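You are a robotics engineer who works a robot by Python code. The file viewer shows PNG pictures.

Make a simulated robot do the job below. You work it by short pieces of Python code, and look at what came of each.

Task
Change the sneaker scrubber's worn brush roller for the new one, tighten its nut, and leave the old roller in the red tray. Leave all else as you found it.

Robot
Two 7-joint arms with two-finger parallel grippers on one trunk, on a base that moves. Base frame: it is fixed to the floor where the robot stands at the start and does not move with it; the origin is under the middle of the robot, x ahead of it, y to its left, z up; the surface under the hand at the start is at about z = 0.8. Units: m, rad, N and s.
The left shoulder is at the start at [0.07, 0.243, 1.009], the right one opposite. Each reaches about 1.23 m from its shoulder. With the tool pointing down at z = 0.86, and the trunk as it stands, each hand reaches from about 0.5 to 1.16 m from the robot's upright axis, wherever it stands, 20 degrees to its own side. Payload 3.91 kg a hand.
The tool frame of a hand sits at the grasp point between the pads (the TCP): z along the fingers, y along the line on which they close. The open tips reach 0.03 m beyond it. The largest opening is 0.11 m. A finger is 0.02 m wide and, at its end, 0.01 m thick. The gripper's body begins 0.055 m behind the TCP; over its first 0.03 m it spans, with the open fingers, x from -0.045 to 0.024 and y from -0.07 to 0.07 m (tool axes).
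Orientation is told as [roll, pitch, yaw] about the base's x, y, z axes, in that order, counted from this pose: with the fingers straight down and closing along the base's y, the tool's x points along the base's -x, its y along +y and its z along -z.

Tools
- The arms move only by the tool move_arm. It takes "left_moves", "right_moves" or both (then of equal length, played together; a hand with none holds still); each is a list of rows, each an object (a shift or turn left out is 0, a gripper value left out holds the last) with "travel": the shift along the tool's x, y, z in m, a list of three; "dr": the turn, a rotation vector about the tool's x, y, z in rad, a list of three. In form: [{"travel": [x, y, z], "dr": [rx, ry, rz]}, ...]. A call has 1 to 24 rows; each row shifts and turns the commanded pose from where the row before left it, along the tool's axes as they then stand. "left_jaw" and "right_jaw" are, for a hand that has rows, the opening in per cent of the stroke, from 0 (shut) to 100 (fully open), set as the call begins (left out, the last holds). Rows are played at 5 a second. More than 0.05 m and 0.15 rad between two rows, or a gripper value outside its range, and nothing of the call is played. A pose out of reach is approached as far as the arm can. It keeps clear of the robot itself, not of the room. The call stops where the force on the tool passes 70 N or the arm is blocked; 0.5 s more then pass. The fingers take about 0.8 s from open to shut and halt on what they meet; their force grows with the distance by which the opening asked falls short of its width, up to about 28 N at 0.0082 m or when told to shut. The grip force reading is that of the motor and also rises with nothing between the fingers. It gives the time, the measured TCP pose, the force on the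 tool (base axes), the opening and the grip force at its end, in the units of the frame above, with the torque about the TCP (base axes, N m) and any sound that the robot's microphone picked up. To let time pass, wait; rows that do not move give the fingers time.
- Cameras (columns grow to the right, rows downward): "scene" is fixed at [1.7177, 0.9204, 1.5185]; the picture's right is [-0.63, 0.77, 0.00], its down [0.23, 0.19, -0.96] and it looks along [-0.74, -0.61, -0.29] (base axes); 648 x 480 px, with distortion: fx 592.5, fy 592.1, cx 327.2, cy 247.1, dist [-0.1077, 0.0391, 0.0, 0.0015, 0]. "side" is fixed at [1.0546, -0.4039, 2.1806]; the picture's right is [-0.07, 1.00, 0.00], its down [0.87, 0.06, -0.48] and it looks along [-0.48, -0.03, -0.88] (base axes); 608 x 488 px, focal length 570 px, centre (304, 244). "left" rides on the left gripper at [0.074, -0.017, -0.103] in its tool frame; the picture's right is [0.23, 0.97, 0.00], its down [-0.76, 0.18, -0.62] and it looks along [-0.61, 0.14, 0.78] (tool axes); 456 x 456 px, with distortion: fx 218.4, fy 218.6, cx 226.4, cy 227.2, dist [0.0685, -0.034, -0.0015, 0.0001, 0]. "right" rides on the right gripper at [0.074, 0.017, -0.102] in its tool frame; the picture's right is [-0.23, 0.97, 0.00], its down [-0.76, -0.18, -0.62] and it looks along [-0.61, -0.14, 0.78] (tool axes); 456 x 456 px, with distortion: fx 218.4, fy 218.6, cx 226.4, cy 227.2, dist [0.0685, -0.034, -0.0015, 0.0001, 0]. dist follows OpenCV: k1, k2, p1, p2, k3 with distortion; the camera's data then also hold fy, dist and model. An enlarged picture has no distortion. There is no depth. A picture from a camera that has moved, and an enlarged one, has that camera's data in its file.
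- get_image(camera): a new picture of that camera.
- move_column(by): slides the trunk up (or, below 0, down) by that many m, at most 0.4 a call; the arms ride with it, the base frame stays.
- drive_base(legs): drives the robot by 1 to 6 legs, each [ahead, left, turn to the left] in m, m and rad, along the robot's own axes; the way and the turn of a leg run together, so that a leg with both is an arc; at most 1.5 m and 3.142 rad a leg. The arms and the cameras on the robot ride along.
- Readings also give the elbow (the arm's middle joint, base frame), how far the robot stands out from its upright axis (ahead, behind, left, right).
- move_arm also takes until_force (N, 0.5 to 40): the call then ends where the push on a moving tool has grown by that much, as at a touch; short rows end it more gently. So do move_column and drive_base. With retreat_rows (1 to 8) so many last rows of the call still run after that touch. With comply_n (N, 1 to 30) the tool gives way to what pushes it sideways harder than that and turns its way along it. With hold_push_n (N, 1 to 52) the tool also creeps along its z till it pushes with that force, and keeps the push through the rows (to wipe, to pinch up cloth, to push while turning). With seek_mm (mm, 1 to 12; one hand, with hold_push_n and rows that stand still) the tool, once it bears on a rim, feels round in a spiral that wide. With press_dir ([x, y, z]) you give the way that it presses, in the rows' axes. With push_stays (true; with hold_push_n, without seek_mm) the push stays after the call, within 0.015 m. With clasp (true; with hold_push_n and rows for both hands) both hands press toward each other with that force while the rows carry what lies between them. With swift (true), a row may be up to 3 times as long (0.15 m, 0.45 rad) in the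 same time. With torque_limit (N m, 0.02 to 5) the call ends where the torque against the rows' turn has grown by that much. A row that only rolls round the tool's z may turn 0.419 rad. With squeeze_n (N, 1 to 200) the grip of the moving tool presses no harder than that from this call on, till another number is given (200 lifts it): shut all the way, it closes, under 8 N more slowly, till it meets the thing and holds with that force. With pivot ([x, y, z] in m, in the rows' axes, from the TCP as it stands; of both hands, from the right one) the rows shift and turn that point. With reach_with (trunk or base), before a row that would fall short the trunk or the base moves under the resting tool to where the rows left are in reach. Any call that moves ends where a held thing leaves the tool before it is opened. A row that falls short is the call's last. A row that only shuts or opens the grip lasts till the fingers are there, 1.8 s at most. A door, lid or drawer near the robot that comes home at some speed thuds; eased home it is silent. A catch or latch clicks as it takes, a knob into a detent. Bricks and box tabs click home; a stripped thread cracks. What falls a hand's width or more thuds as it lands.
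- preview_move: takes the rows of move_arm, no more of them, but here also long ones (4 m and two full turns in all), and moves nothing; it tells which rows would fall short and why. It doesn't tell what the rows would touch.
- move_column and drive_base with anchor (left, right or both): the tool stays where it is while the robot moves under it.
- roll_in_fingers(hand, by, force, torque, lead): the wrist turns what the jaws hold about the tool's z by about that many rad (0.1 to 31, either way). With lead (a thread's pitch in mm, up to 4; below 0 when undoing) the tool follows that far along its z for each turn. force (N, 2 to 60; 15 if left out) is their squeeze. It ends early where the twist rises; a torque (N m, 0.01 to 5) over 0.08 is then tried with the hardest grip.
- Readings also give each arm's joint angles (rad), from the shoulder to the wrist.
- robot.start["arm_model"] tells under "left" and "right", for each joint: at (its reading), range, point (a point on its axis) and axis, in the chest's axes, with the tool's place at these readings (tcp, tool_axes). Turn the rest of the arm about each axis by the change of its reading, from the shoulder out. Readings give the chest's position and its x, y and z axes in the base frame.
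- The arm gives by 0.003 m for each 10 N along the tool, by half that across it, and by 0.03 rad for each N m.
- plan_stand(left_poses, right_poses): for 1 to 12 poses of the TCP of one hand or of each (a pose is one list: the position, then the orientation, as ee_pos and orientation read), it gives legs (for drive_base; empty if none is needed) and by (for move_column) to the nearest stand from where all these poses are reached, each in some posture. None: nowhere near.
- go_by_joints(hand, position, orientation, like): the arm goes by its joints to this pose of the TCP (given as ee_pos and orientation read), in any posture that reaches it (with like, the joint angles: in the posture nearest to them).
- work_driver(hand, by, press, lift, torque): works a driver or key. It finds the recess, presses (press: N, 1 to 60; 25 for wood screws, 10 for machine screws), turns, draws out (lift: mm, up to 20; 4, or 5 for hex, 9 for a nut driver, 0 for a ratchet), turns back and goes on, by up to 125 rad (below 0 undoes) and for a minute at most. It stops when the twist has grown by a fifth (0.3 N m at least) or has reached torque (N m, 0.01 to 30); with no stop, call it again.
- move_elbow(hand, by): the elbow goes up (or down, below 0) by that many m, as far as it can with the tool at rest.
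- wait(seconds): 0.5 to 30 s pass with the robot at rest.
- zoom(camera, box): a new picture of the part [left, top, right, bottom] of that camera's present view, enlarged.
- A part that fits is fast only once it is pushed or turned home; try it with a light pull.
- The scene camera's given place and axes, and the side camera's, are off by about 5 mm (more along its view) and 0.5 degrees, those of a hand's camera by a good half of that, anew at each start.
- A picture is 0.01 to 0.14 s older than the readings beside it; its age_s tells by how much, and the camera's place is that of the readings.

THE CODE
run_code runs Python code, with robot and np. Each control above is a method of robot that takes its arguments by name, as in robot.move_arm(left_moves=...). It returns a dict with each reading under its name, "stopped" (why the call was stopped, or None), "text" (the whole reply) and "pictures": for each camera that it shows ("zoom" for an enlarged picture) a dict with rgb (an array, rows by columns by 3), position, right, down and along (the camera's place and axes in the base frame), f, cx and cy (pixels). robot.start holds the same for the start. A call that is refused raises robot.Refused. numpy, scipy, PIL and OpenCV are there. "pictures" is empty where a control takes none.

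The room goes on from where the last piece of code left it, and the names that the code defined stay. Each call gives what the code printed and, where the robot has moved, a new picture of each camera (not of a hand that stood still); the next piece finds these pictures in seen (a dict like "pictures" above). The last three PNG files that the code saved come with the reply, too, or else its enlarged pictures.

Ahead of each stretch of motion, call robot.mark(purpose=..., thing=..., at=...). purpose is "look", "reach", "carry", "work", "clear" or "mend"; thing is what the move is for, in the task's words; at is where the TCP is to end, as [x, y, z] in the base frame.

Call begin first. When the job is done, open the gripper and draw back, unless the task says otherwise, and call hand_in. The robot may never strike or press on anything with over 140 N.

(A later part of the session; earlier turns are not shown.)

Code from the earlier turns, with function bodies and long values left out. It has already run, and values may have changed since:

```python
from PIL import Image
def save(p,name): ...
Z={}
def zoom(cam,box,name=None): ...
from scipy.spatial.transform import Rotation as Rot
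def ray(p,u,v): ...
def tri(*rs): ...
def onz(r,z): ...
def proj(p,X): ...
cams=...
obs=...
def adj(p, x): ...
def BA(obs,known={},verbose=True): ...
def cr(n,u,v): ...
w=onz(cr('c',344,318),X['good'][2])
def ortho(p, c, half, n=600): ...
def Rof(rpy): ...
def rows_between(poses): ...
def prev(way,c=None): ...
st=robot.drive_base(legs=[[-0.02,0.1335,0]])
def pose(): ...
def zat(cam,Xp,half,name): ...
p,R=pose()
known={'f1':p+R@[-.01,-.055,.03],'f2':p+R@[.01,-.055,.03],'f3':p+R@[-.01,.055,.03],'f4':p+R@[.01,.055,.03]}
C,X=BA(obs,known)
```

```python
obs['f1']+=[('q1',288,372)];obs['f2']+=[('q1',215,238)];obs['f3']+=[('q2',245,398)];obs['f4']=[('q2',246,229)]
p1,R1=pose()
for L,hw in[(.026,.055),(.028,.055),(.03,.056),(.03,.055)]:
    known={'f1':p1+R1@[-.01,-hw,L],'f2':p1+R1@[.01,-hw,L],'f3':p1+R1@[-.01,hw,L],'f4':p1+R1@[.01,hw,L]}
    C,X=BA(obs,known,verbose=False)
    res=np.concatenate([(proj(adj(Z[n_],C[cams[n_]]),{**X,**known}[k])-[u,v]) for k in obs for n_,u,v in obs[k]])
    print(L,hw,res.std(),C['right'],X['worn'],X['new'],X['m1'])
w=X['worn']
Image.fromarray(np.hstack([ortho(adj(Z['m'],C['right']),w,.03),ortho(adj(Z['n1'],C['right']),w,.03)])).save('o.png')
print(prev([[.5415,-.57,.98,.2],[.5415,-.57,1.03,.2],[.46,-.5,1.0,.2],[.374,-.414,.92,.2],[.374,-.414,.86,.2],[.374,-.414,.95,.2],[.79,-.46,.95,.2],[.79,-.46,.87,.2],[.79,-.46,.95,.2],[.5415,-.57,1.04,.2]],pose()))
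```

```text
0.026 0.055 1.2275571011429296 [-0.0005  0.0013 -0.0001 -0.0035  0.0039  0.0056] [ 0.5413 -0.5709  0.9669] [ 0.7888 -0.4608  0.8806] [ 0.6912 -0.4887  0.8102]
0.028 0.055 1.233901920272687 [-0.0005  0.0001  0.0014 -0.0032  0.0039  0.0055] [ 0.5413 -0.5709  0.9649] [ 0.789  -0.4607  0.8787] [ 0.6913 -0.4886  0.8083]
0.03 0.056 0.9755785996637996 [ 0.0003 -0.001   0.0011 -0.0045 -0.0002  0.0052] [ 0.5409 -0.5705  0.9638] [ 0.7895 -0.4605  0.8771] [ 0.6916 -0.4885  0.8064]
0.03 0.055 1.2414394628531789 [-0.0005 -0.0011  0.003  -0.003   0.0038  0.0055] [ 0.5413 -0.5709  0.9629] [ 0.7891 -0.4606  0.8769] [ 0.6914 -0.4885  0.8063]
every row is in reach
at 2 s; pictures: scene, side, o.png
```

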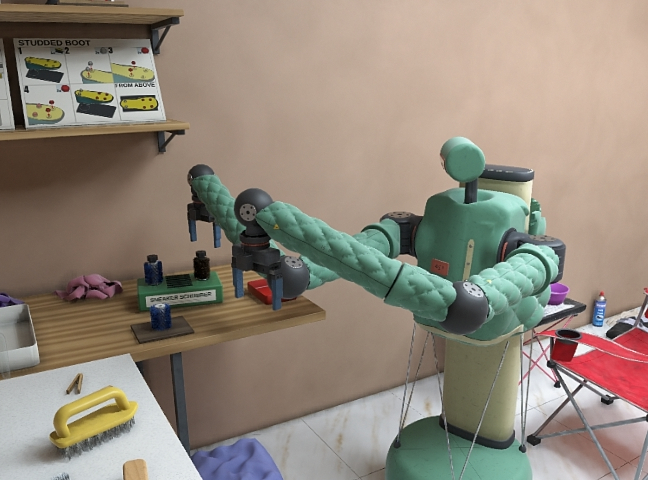

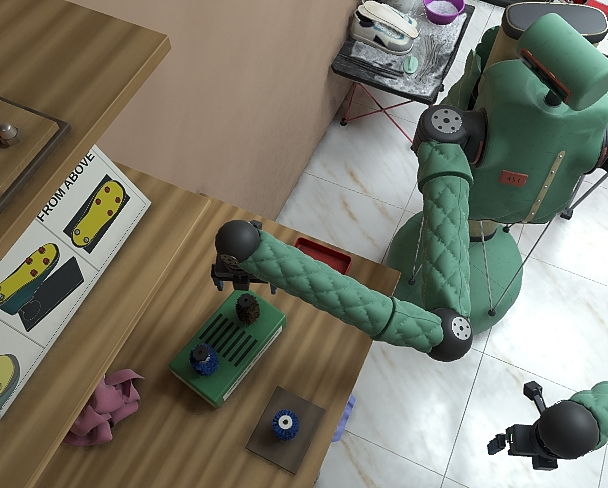

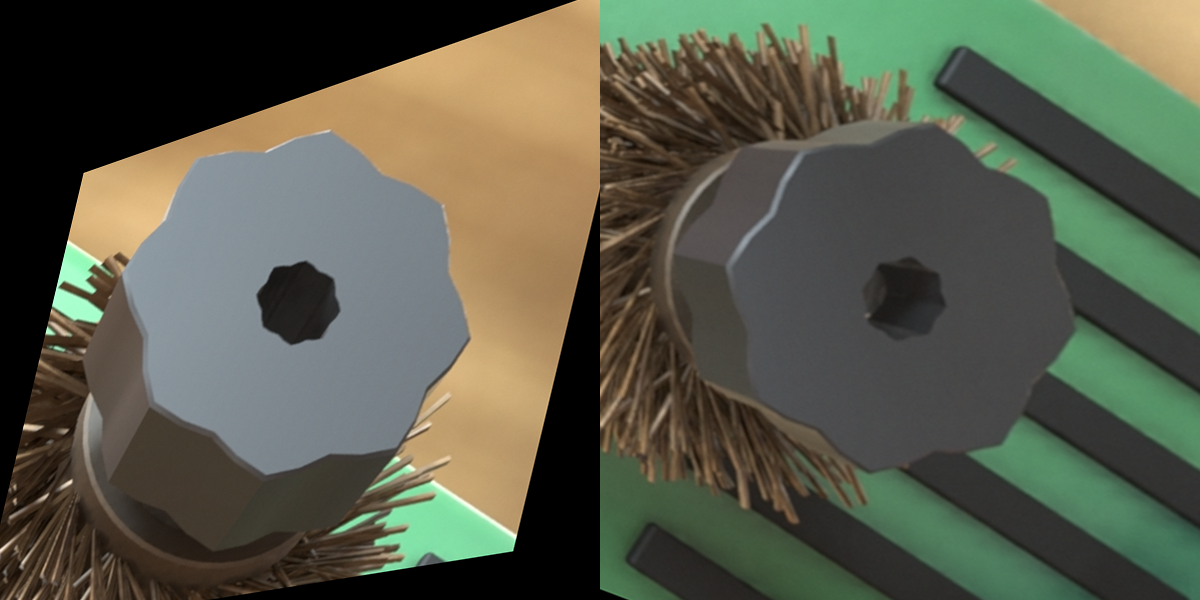

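```python
known={'f1':p1+R1@[-.01,-.0557,.03],'f2':p1+R1@[.01,-.0557,.03],'f3':p1+R1@[-.01,.0557,.03],'f4':p1+R1@[.01,.0557,.03]}
C,X=BA(obs,known,verbose=False);w=X['worn'].copy();print(w)
def brief(r):
    print('\n'.join(l for l in r['text'].split('\n') if not l.startswith(('left_','stands','trunk','chest axes'))))
    print('stopped:',r['stopped'])
def path_rows(way,step=.04,astep=.13):
    P=[pose()]
    for q in way:
        p,R=P[-1];S=Rof([0,0,q[3]]);t=np.array(q[:3],float)
        rv=Rot.from_matrix(R.T@S).as_rotvec()
        s=q[4] if len(q)>4 else step
        n=max(1,int(np.ceil(np.linalg.norm(t-p)/s)),int(np.ceil(np.linalg.norm(rv)/astep)))
        for i in range(1,n+1): P.append((p+(t-p)*i/n,R@Rot.from_rotvec(rv*i/n).as_matrix()))
    return rows_between(P)
def go(way,jaw=None,step=.04,**kw):
    global st
    if jaw is not None: kw['right_jaw']=jaw
    st=robot.move_arm(right_moves=path_rows(way,step),**kw);brief(st);return st
robot.mark(purpose='reach',thing="nut of the worn brush roller",at=[float(w[0]),float(w[1]),.980])
go([[w[0]-.002,w[1],1.0,.18],[w[0],w[1],.980,.2]],jaw=50,step=.012)
zat('scene',w,24,'r1');zat('right',w,70,'r2')
```

```text
[ 0.541  -0.5706  0.9635]
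time_s: 4.0
right_ee_pos: [0.5399, -0.5674, 0.9827]
right_orientation: [0.001, -0.003, 0.2]
right_force: [-0.1, -0.7, -0.1]
right_wrist_torque: [-0.04, 0.04, 0.02]
right_gripper_width: 0.0552
right_finger_force: 0.1
right_joint angles: [1.649, -0.108, 1.311, 1.857, -1.712, -1.806, -1.969]
right_elbow: [0.5894, -0.0831, 1.0586]
right joints allow a turn about the tool's z of: [4.887, -1.047]
robot x, y, heading: [-0.023, 0.1373, 0.003]
chest position: [-0.0092, 0.1317, 1.0077]
stopped: None
at 4 s; pictures: scene, right, side, r1.png, r2.png
```

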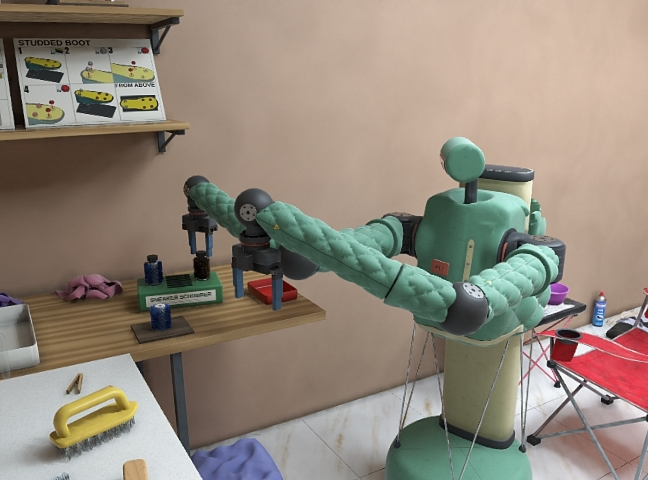

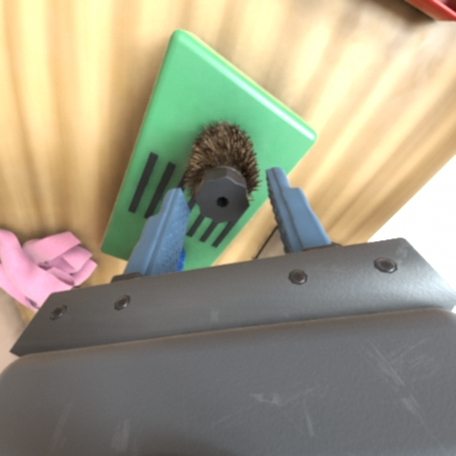

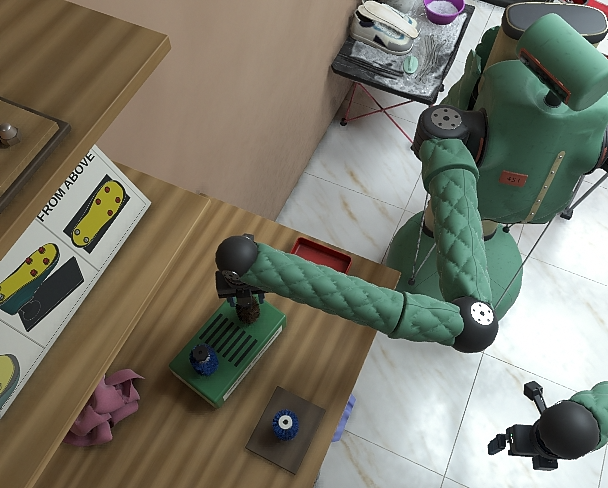

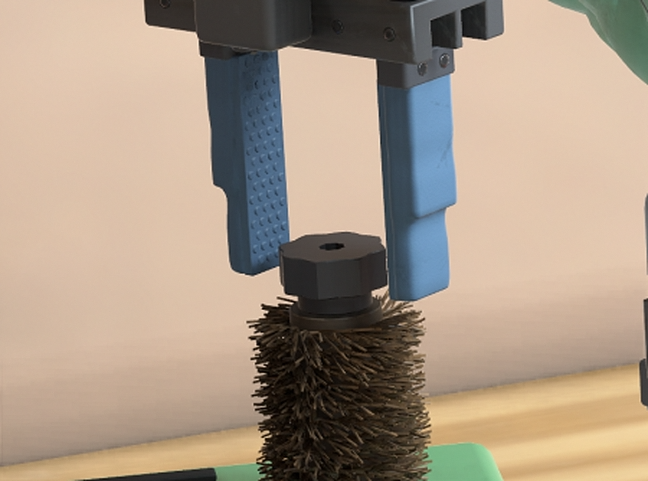

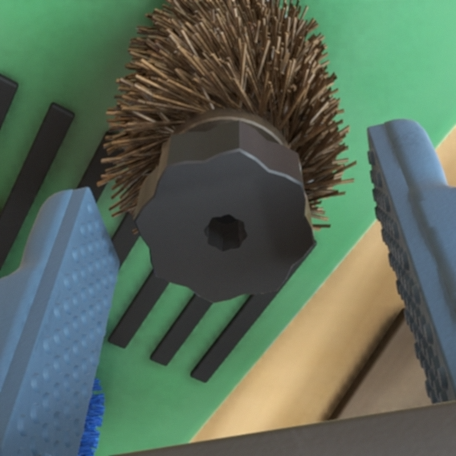

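```python
p2,R2=pose();hw=.0276+.0007
known.update({'g1':p2+R2@[-.01,-hw,.03],'g2':p2+R2@[.01,-hw,.03],'g3':p2+R2@[-.01,hw,.03],'g4':p2+R2@[.01,hw,.03]})
obs['g1']=[('r1',251,275),('r2',119,259)];obs['g2']=[('r2',89,187)];obs['g3']=[('r1',389,299)];obs['g4']=[('r2',367,127)]
obs['worn']+=[('r1',331,246),('r2',225.5,232.5)]
print(onz(cr('r2',225.5,232.5),w[2]))
C,X=BA(obs,known,verbose=False);w=X['worn'].copy();print(w,C['right'])
go([[w[0],w[1],.980,.2]],jaw=40)
zat('right',w,70,'r3')
```

```text
[ 0.5421 -0.5714  0.9635]
[ 0.5413 -0.5703  0.9634] [ 0.0016 -0.0019  0.0019 -0.0071 -0.0034  0.0052]
time_s: 4.7
right_ee_pos: [0.5417, -0.5718, 0.981]
right_orientation: [-0.002, 0.008, 0.199]
right_force: [-0.8, -0.2, 0.2]
right_wrist_torque: [-0.03, 0.0, 0.0]
right_gripper_width: 0.0441
right_finger_force: 0.0
right_joint angles: [1.67, -0.112, 1.337, 1.848, -1.73, -1.775, -1.962]
right_elbow: [0.5895, -0.0846, 1.0684]
right joints allow a turn about the tool's z of: [4.887, -1.047]
robot x, y, heading: [-0.023, 0.1373, 0.003]
chest position: [-0.0091, 0.1316, 1.0073]
stopped: None
at 5 s; pictures: scene, right, side, r3.png
```

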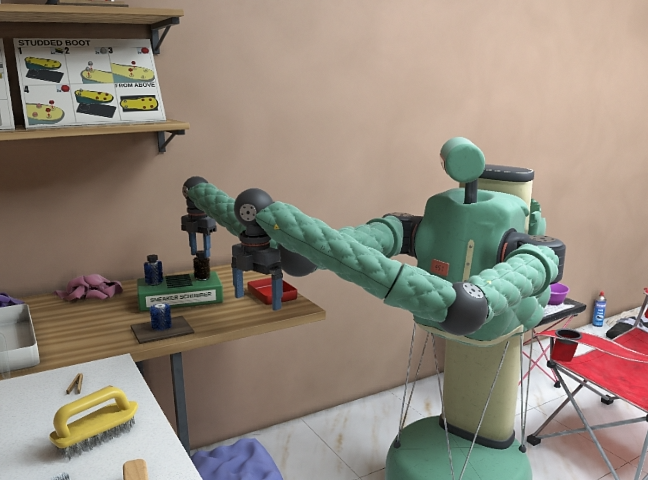

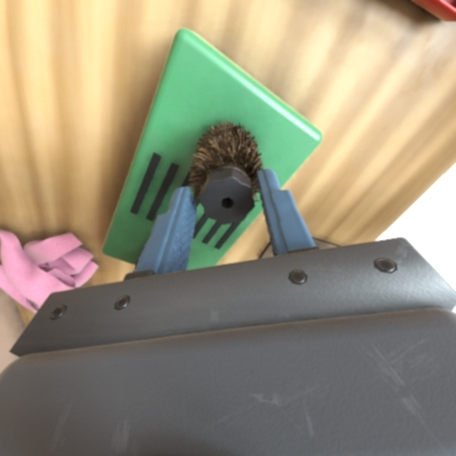

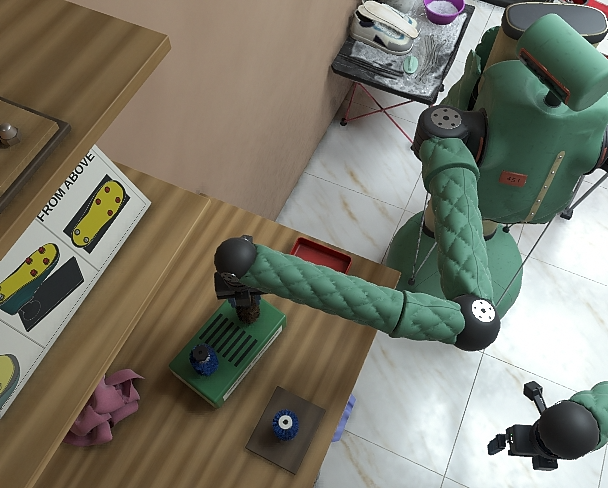

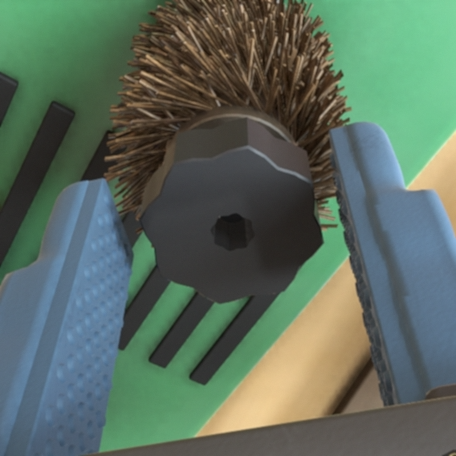

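```python
robot.mark(purpose='work',thing="nut of the worn brush roller",at=[float(w[0]),float(w[1]),.99])
st=robot.roll_in_fingers(hand='right',by=-6.28,force=20,torque=1.0,lead=-1.5);brief(st)
zat('scene',w,24,'s1');zat('right',w,70,'s2')
```

```text
time_s: 25.2
right_ee_pos: [0.5419, -0.57, 0.9823]
right_orientation: [-0.003, -0.008, 0.208]
right_force: [-0.3, -0.9, 0.8]
right_mean force: [0.45, -1.11, -1.28]
right_wrist_torque: [0.03, -0.04, -0.02]
right_gripper_width: 0.0521
right_finger_force: 0.0
right_joint angles: [1.611, -0.094, 1.267, 1.852, -1.679, -1.855, -1.983]
right_elbow: [0.5903, -0.0901, 1.0391]
robot x, y, heading: [-0.023, 0.1373, 0.003]
chest position: [-0.0081, 0.1309, 1.0031]
fingers rolled: -6.283
strokes: 3
stopped: None
at 25 s; pictures: scene, right, side, s1.png, s2.png
```

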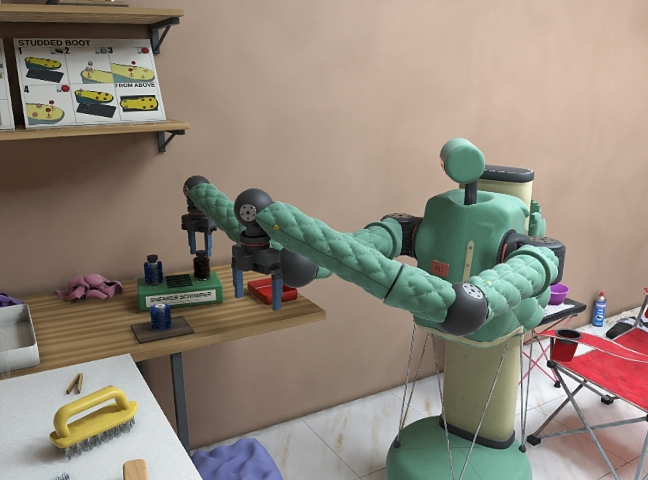

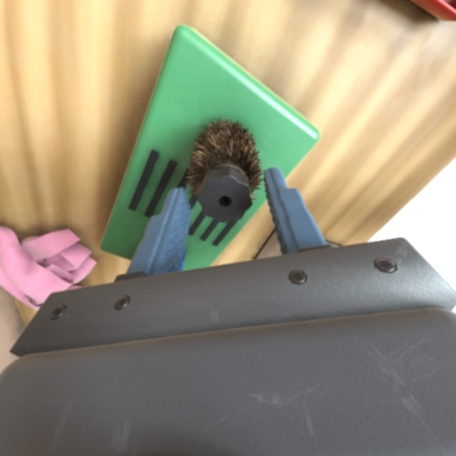

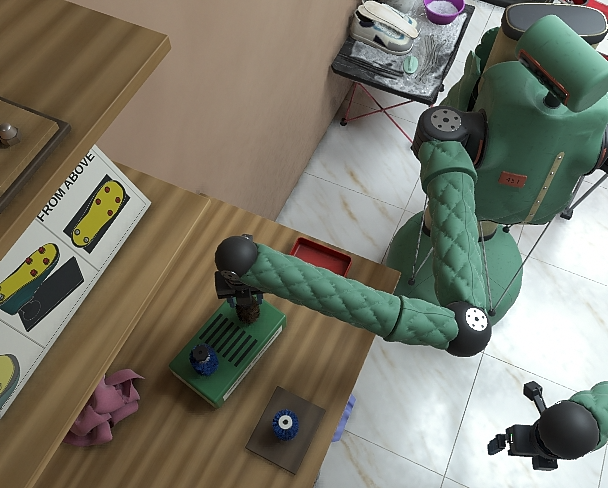

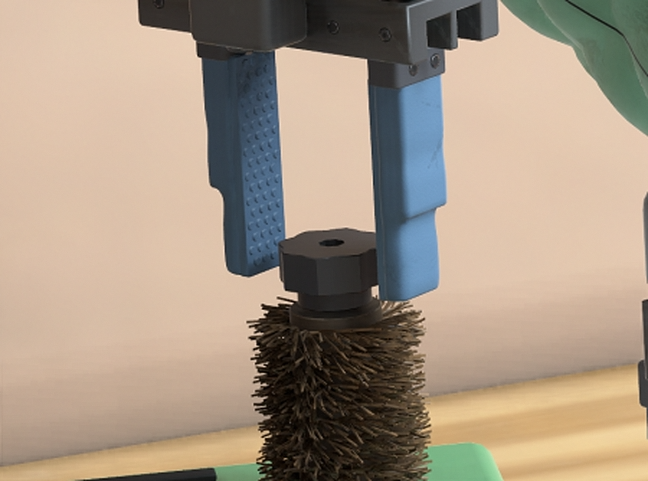

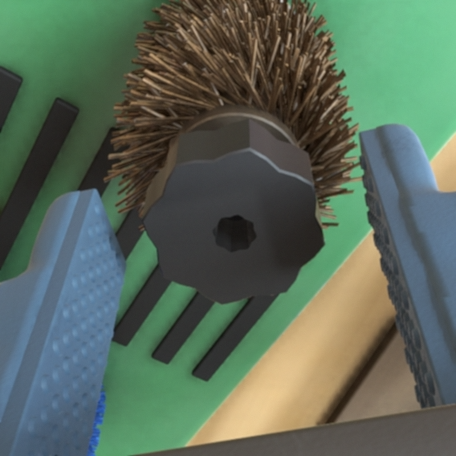

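```python
st=robot.roll_in_fingers(hand='right',by=-31,force=15,lead=-1.5);brief(st)
zat('scene',w,24,'s1');zat('right',w,70,'s2')
```

```text
time_s: 91.0
right_ee_pos: [0.5422, -0.5702, 0.9925]
right_orientation: [0.004, -0.009, 0.911]
right_force: [0.3, -0.1, -1.5]
right_wrist_torque: [-0.02, 0.02, 0.02]
right_gripper_width: 0.0343
right_finger_force: 13.6
right_joint angles: [1.635, -0.093, 1.272, 1.841, -1.705, -1.854, -2.684]
right_elbow: [0.5927, -0.0945, 1.0512]
robot x, y, heading: [-0.023, 0.1373, 0.003]
chest position: [-0.0087, 0.1315, 1.0051]
fingers rolled: -22.689
strokes: 8
stopped: it has come off its thread and is still held
stopped: it has come off its thread and is still held
at 91 s; pictures: scene, right, side, s1.png, s2.png
```

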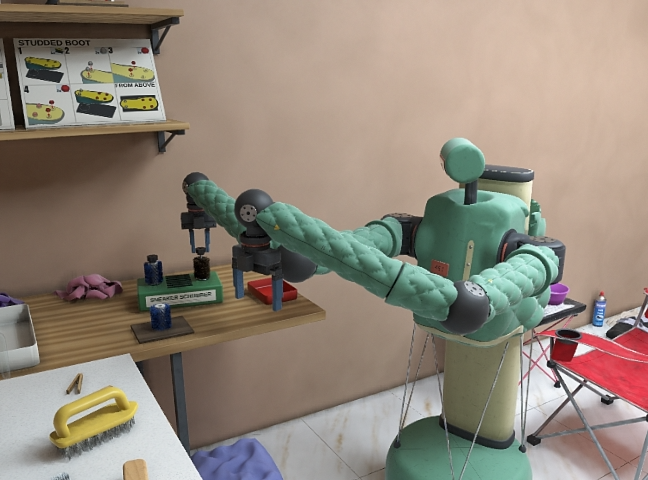

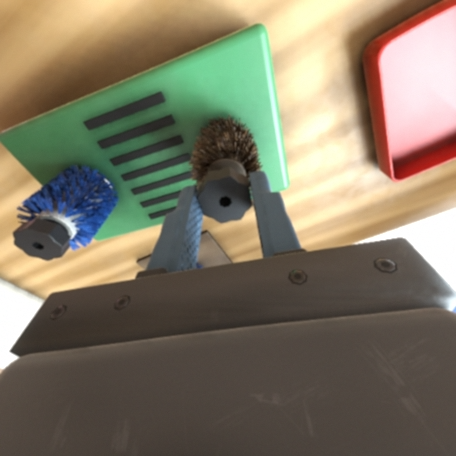

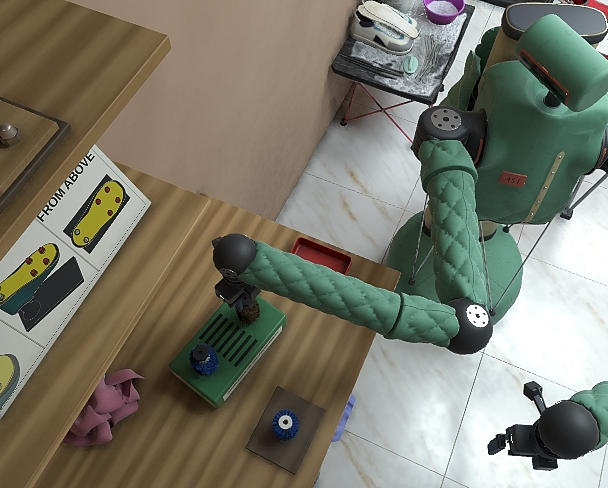

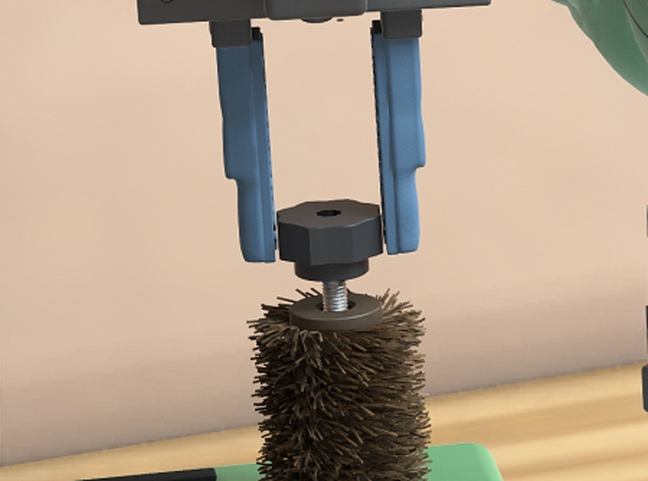

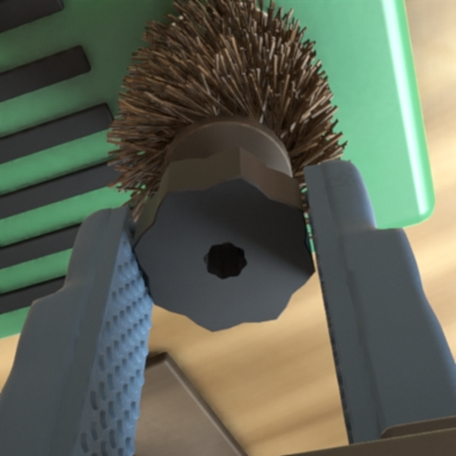

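```python
p_off,R_off=pose()
nt=tri(cr('s1',328.5,212),cr('s2',226,260));print(nt,R_off.T@(nt[0]-p_off))
NP=np.array([.61,-.415])
robot.mark(purpose='carry',thing="nut",at=[.61,-.415,.838])
go([[p_off[0],p_off[1],1.008,.9,.016],[.552,-.545,1.012,.8],[.59,-.455,.975,.45],[.607,-.42,.92,.3],[*NP,.87,.3],[*NP,.85,.3]])
zat('scene',[*NP,.82],24,'t1');zat('scene',w-[0,0,.02],24,'t2');zat('side',w-[0,0,.02],30,'t3')
```

```text
(array([ 0.5411, -0.5705,  0.9752]), [0.0003, 0.0003]) [0.0011 0.0006 0.0172]
time_s: 93.4
right_ee_pos: [0.6091, -0.417, 0.851]
right_orientation: [0.002, 0.0, 0.303]
right_force: [0.3, -0.1, -0.3]
right_wrist_torque: [0.01, 0.01, -0.01]
right_gripper_width: 0.034
right_finger_force: 26.5
right_joint angles: [1.367, -0.387, 1.264, 1.99, -1.475, -1.855, -1.859]
right_elbow: [0.5551, 0.0648, 0.9144]
right joints allow a turn about the tool's z of: [1.571, -1.047]
robot x, y, heading: [-0.023, 0.1373, 0.003]
chest position: [-0.0105, 0.1331, 1.0055]
stopped: None
at 93 s; pictures: scene, right, side, t1.png, t2.png, t3.png
```

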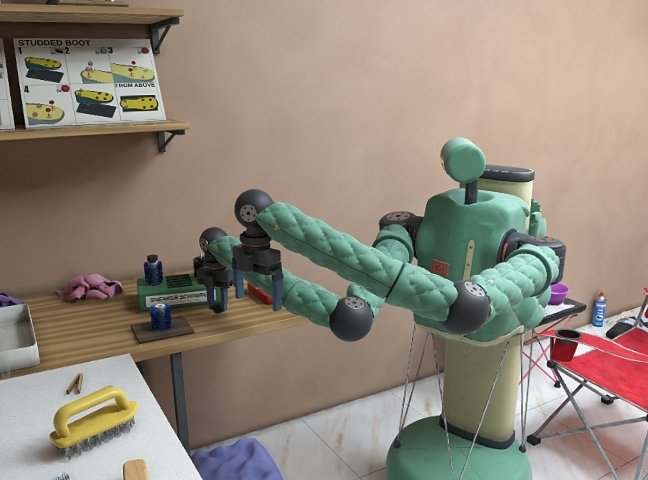

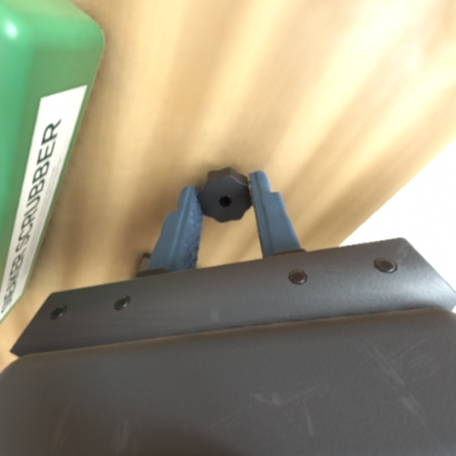

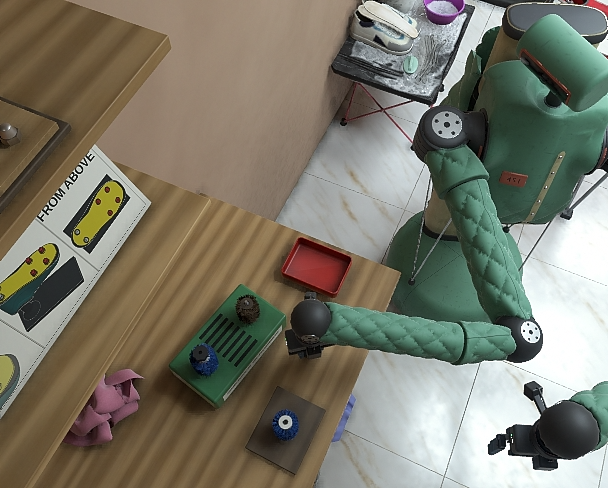

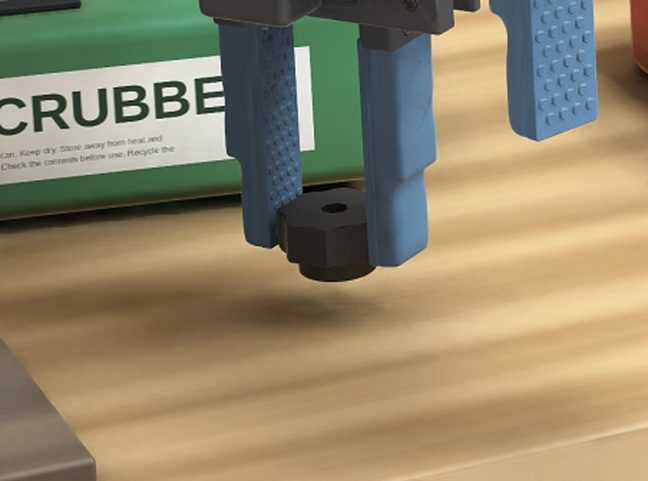

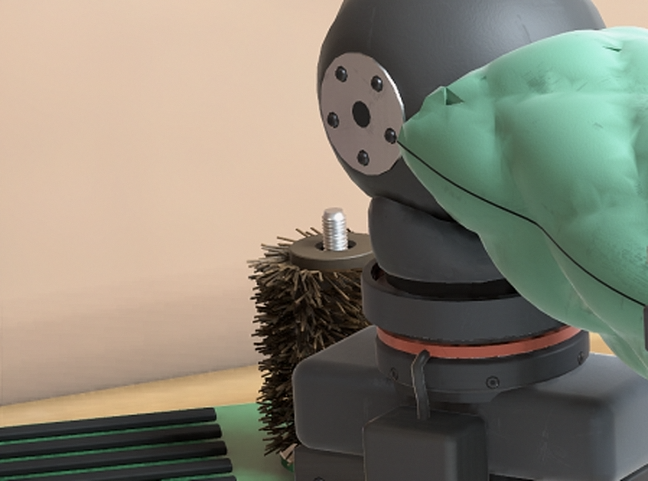

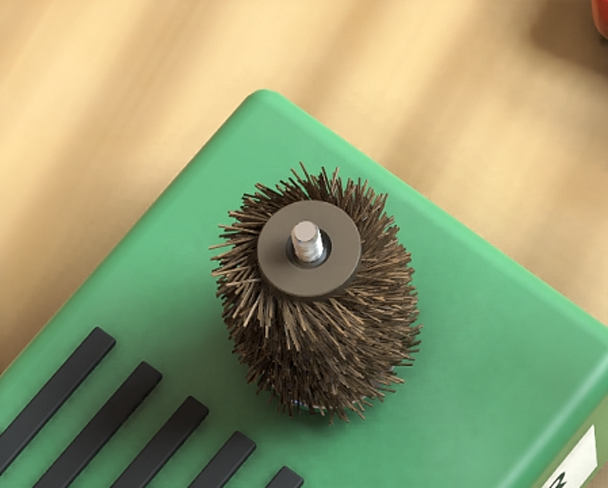

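```python
print('stud',tri(cr('t2',333,211),cr('t3',305,232)),'core',tri(cr('t2',335,247),cr('t3',309.5,246)))
p,R=pose()
go([[p[0],p[1],.833,.3]],step=.003,until_force=3)
zat('scene',[*NP,.82],24,'t1')
```

```text
stud (array([ 0.5412, -0.5703,  0.955 ]), [0.0001, 0.0001]) core (array([ 0.5406, -0.5704,  0.9426]), [0.0004, 0.0004])
time_s: 95.3
right_ee_pos: [0.6076, -0.4156, 0.8373]
right_orientation: [0.002, 0.0, 0.303]
right_force: [0.1, -1.0, 1.0]
right_wrist_torque: [-0.01, -0.01, -0.01]
right_gripper_width: 0.034
right_finger_force: 27.3
right_joint angles: [1.351, -0.391, 1.274, 1.993, -1.456, -1.845, -1.854]
right_elbow: [0.5524, 0.065, 0.9049]
right joints allow a turn about the tool's z of: [1.571, -1.047]
robot x, y, heading: [-0.023, 0.1373, 0.003]
chest position: [-0.0106, 0.1331, 1.0054]
stopped in row 7 (right hand): the force on the tool changed by as much as was asked; the commanded pose now lies on the row's line, as far along as the tool got
stopped: stopped in row 7 (right hand): the force on the tool changed by as much as was asked; the commanded pose now lies on the row's line, as far along as the tool got
at 95 s; pictures: scene, right, side, t1.png
```

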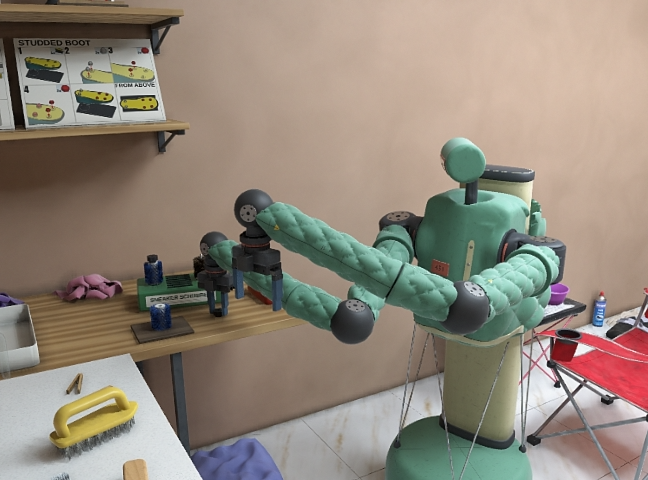

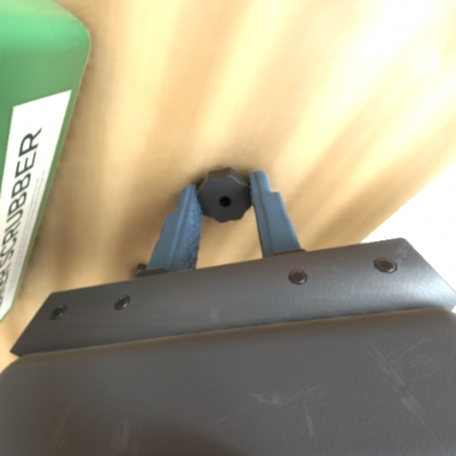

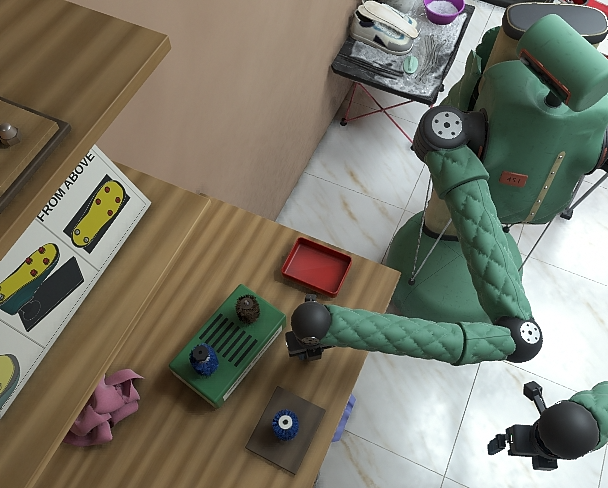

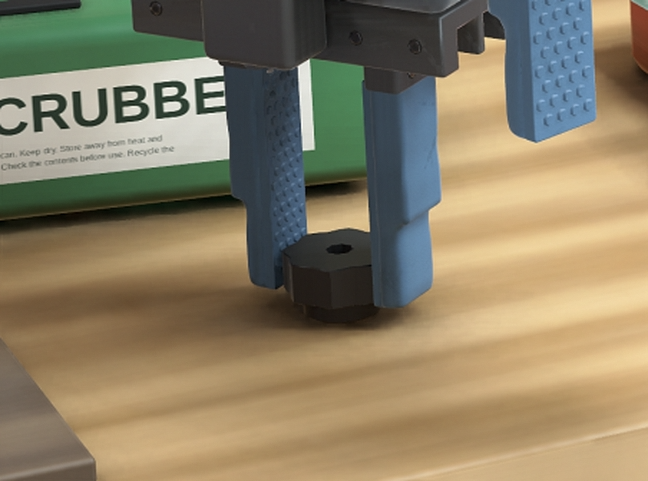

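```python
p_nut,R_nut=pose()
S=np.array([.5412,-.5704])
still={'travel':[0,0,0],'dr':[0,0,0]}
robot.mark(purpose='clear',thing="nut",at=[float(p_nut[0]),float(p_nut[1]),.87])
st=robot.move_arm(right_moves=[still,still]+path_rows([[p_nut[0],p_nut[1],.875,.3,.02]]),right_jaw=78)
robot.mark(purpose='reach',thing="worn brush roller",at=[*map(float,S),.935])
go([[.603,-.425,.94,.2],[.585,-.47,.995,.05],[.55,-.55,1.008,-.25],[*S,.99,-.3],[*S,.935,-.3,.02]])
zat('scene',w-[0,0,.04],24,'u1');zat('right',w-[0,0,.03],100,'u2')
```

```text
time_s: 99.8
right_ee_pos: [0.5396, -0.5696, 0.9351]
right_orientation: [0.001, 0.004, -0.306]
right_force: [-0.2, 0.0, -0.2]
right_wrist_torque: [-0.01, -0.01, -0.01]
right_gripper_width: 0.0856
right_finger_force: 0.1
right_joint angles: [1.67, -0.129, 1.417, 1.881, -1.709, -1.7, -1.463]
right_elbow: [0.5864, -0.0761, 1.0687]
right joints allow a turn about the tool's z of: [4.363, -1.571]
robot x, y, heading: [-0.023, 0.1373, 0.003]
chest position: [-0.0091, 0.1315, 1.0054]
stopped: None
at 100 s; pictures: scene, right, side, u1.png, u2.png
```

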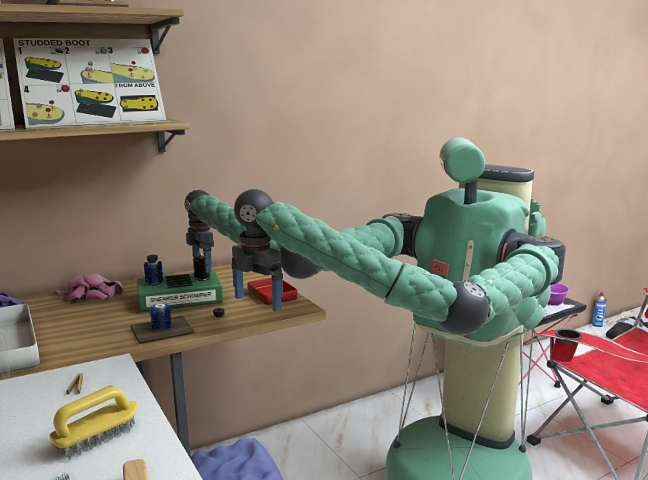

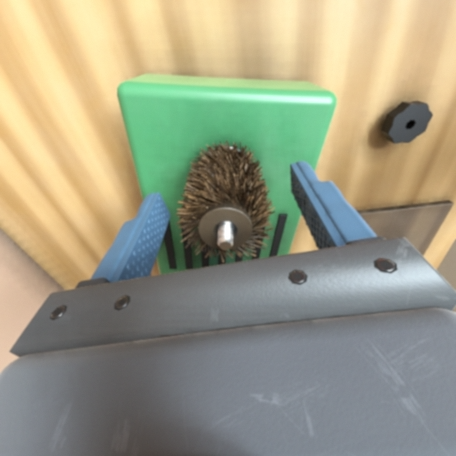

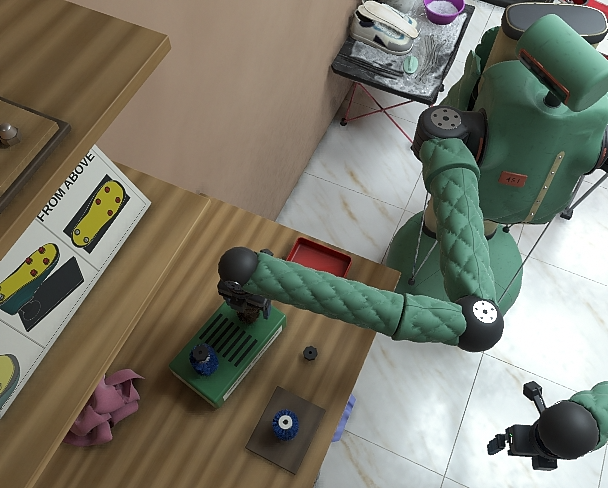

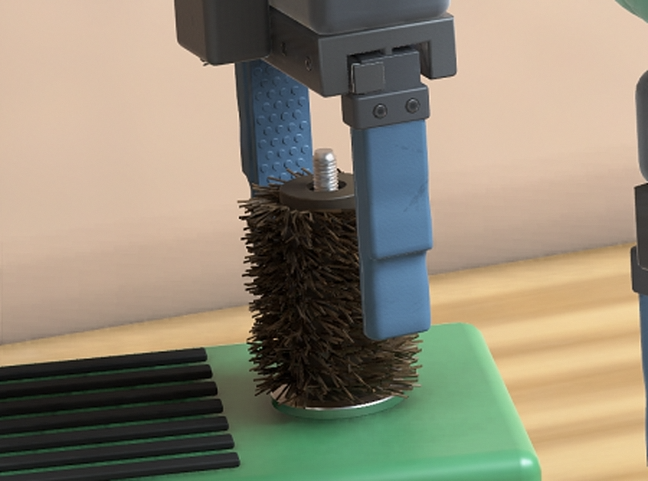

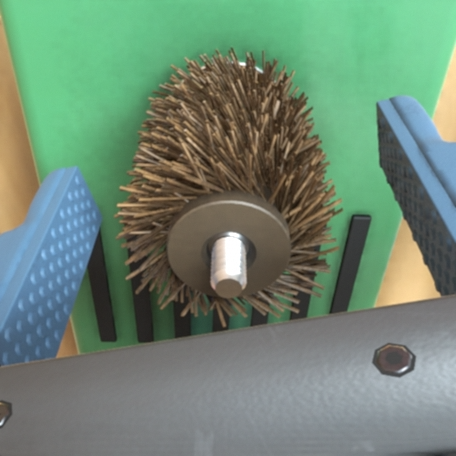

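```python
zat('right',[p_nut[0],p_nut[1],.82],40,'u3');zat('scene',[p_nut[0],p_nut[1],.82],20,'u4');zat('side',[p_nut[0],p_nut[1],.82],24,'u5')
st=robot.move_arm(right_moves=path_rows([[*S,.935,-.3]])+[still]*4,right_jaw=0,squeeze_n=15);brief(st)
p_old,R_old=pose()
if st['right_gripper_width']>.025 and st['right_finger_force']>8:
    robot.mark(purpose='work',thing="worn brush roller",at=[*map(float,S),1.035])
    go([[*S,1.035,-.3]],step=.01,until_force=12)
zat('scene',w,30,'u1')
```

```text
time_s: 101.2
right_ee_pos: [0.5414, -0.5696, 0.9369]
right_orientation: [-0.004, -0.003, -0.299]
right_force: [0.0, 0.7, -0.1]
right_mean force: [-0.08, 0.11, -0.11]
right_wrist_torque: [0.01, 0.0, -0.01]
right_gripper_width: 0.055
right_finger_force: 7.5
right_joint angles: [1.669, -0.129, 1.415, 1.88, -1.702, -1.695, -1.466]
right_elbow: [0.5884, -0.0764, 1.0645]
right joints allow a turn about the tool's z of: [4.363, -1.571]
robot x, y, heading: [-0.023, 0.1373, 0.003]
chest position: [-0.0093, 0.1319, 1.0054]
stopped: None
at 101 s; pictures: scene, right, side, u4.png, u5.png, u1.png
```

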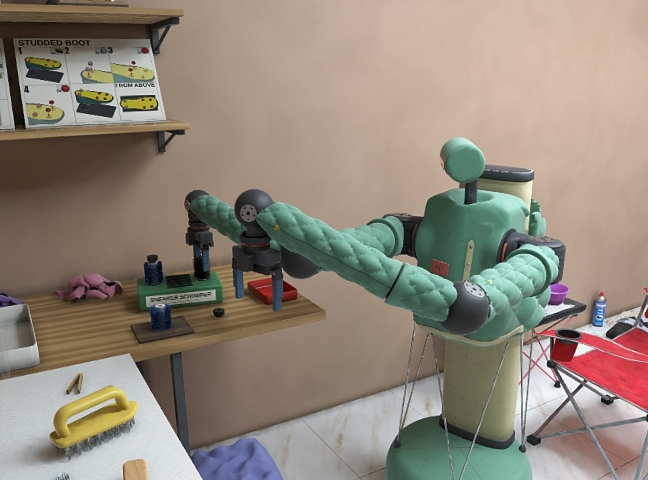

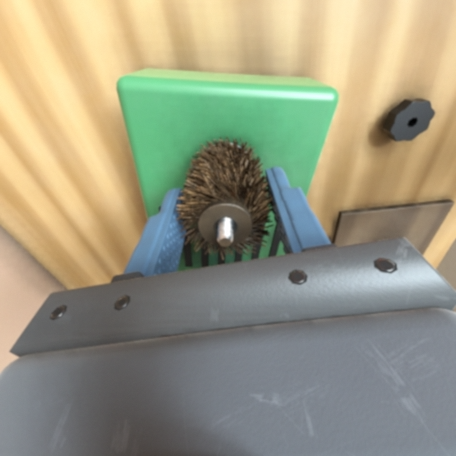

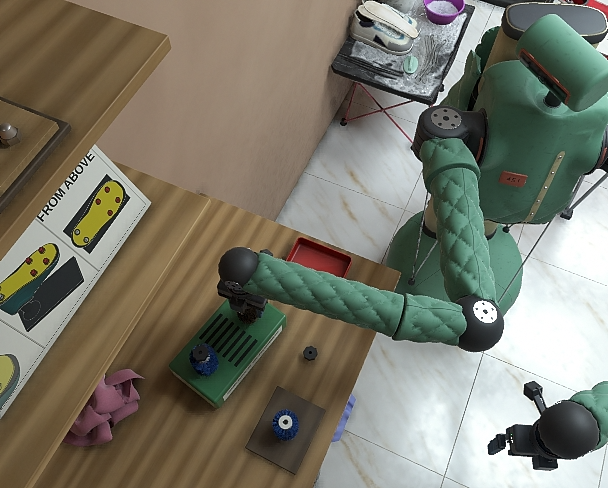

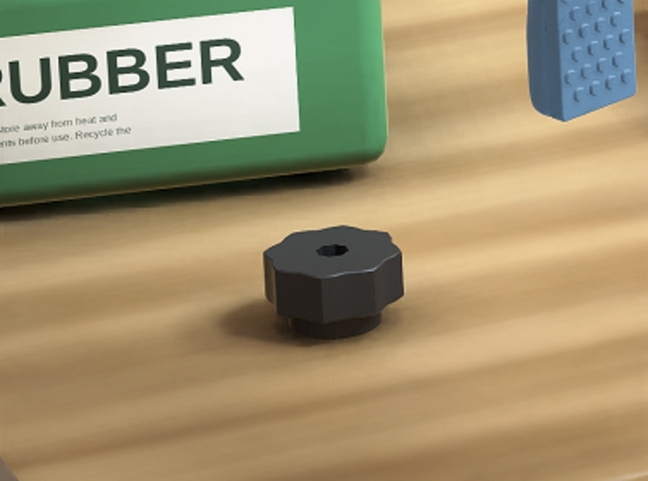

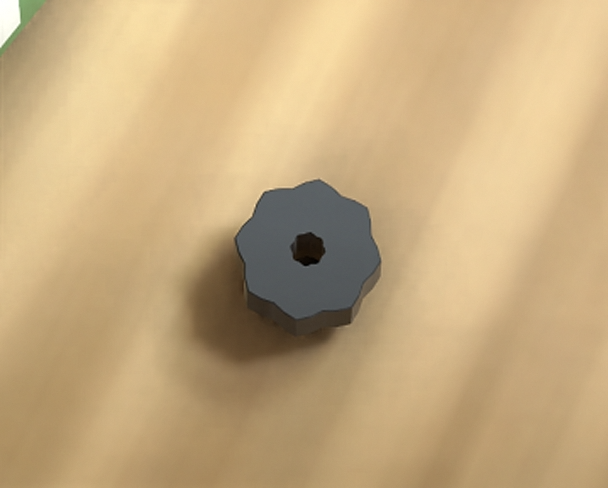

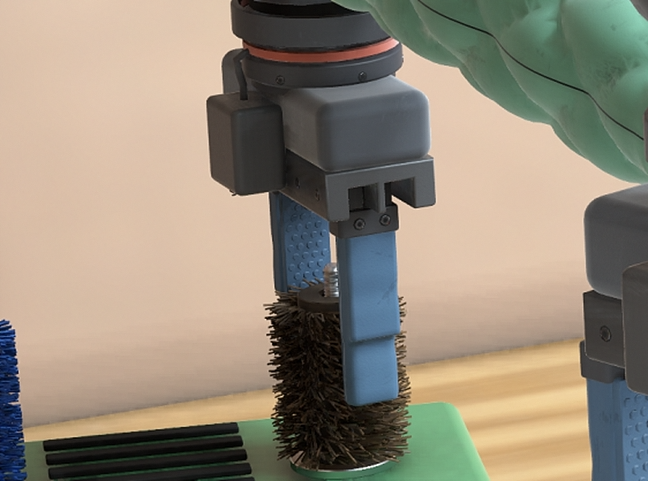

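```python
robot.mark(purpose='work',thing="worn brush roller",at=[*map(float,S),1.035])
go([[*S,1.035,-.3]],step=.01,until_force=12)
zat('scene',w-[0,0,.02],30,'u1');zat('right',w,100,'u2')
```

```text
time_s: 105.7
right_ee_pos: [0.5407, -0.5714, 1.0345]
right_orientation: [-0.001, -0.001, -0.3]
right_force: [-0.4, -0.2, -1.5]
right_wrist_torque: [0.02, 0.01, -0.01]
right_gripper_width: 0.055
right_finger_force: 13.7
right_joint angles: [1.799, -0.119, 1.356, 1.813, -1.841, -1.742, -1.442]
right_elbow: [0.5762, -0.0785, 1.1371]
right joints allow a turn about the tool's z of: [4.363, -2.269]
robot x, y, heading: [-0.023, 0.1373, 0.003]
chest position: [-0.0093, 0.1317, 1.0054]
stopped: None
at 106 s; pictures: scene, right, side, u1.png, u2.png
```

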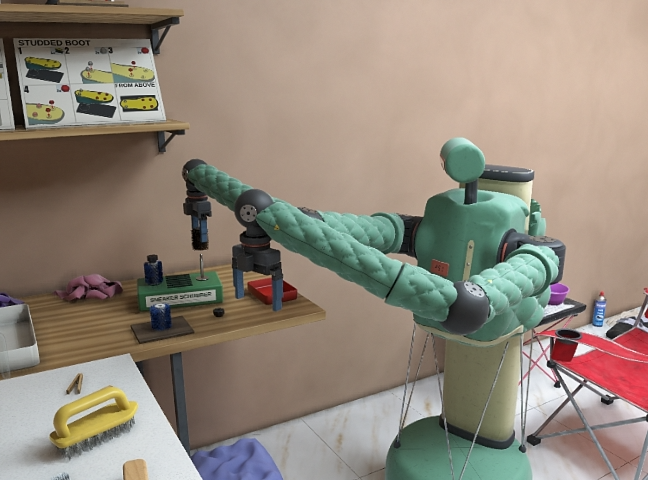

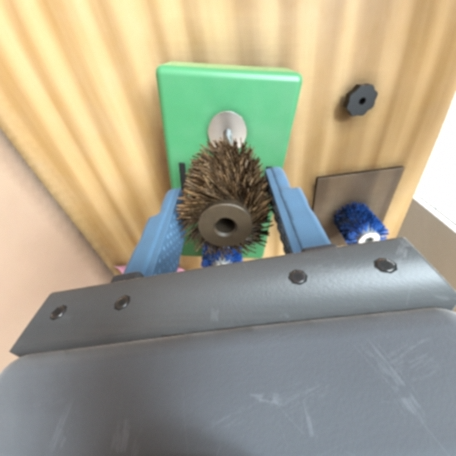

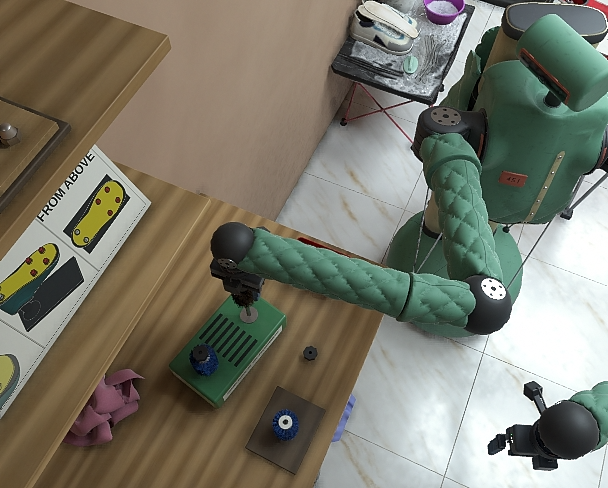

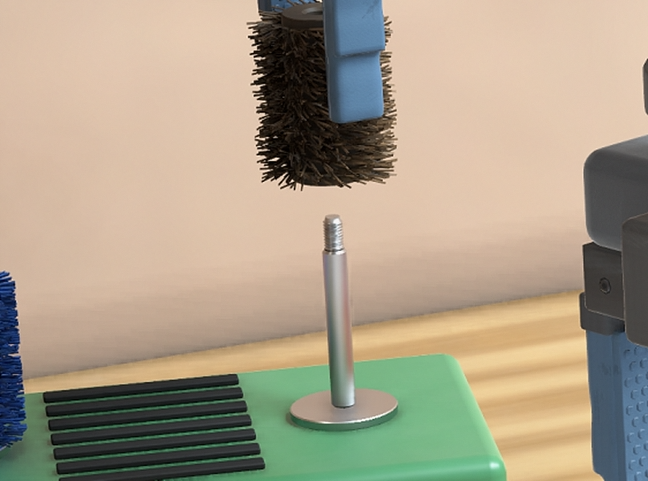

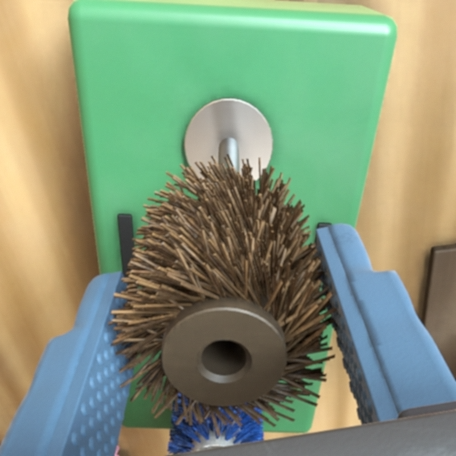

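```python
zat('right',X['new'],38,'v1');Z['oldheld']=Z['u2'];cams['oldheld']='right';p_oh,R_oh=pose()
T=np.array([.376,-.416])
way=[[.51,-.542,1.033,-.3],[.43,-.467,.985,-.32],[.385,-.424,.94,-.33],[*T,.91,-.33],[*T,.88,-.33]]
pv=robot.preview_move(right_moves=path_rows(way+[[*T,.86,-.33]]))['text'];print(pv)
if pv.startswith('every'):
    robot.mark(purpose='carry',thing="old roller to the red tray",at=[*map(float,T),.867])
    go(way)
    if not st['stopped']: go([[*T,.858,-.33]],step=.003,until_force=3)
zat('scene',[*T,.84],30,'v2')
```

```text
every row is in reach
time_s: 108.5
right_ee_pos: [0.3783, -0.4173, 0.8811]
right_orientation: [0.001, 0.005, -0.331]
right_force: [0.6, 0.2, -0.1]
right_wrist_torque: [0.01, 0.0, -0.03]
right_gripper_width: 0.055
right_finger_force: 13.8
right_joint angles: [1.649, -0.344, 1.457, 2.398, -1.719, -1.616, -1.728]
right_elbow: [0.5684, 0.0411, 1.052]
right joints allow a turn about the tool's z of: [4.712, -1.222]
robot x, y, heading: [-0.023, 0.1373, 0.003]
chest position: [-0.0091, 0.1322, 1.0056]
stopped: None
time_s: 110.4
right_ee_pos: [0.3765, -0.4151, 0.8661]
right_orientation: [0.001, 0.005, -0.331]
right_force: [-0.1, 0.5, 0.4]
right_wrist_torque: [0.01, 0.02, -0.01]
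right_gripper_width: 0.055
right_finger_force: 13.5
right_joint angles: [1.632, -0.349, 1.478, 2.41, -1.688, -1.609, -1.731]
right_elbow: [0.5677, 0.0428, 1.0377]
right joints allow a turn about the tool's z of: [4.712, -1.222]
robot x, y, heading: [-0.023, 0.1373, 0.003]
chest position: [-0.009, 0.1322, 1.0055]
stopped in row 7 (right hand): the force on the tool changed by as much as was asked; the commanded pose now lies on the row's line, as far along as the tool got
stopped: stopped in row 7 (right hand): the force on the tool changed by as much as was asked; the commanded pose now lies on the row's line, as far along as the tool got
at 110 s; pictures: scene, right, side, v1.png, v2.png
```

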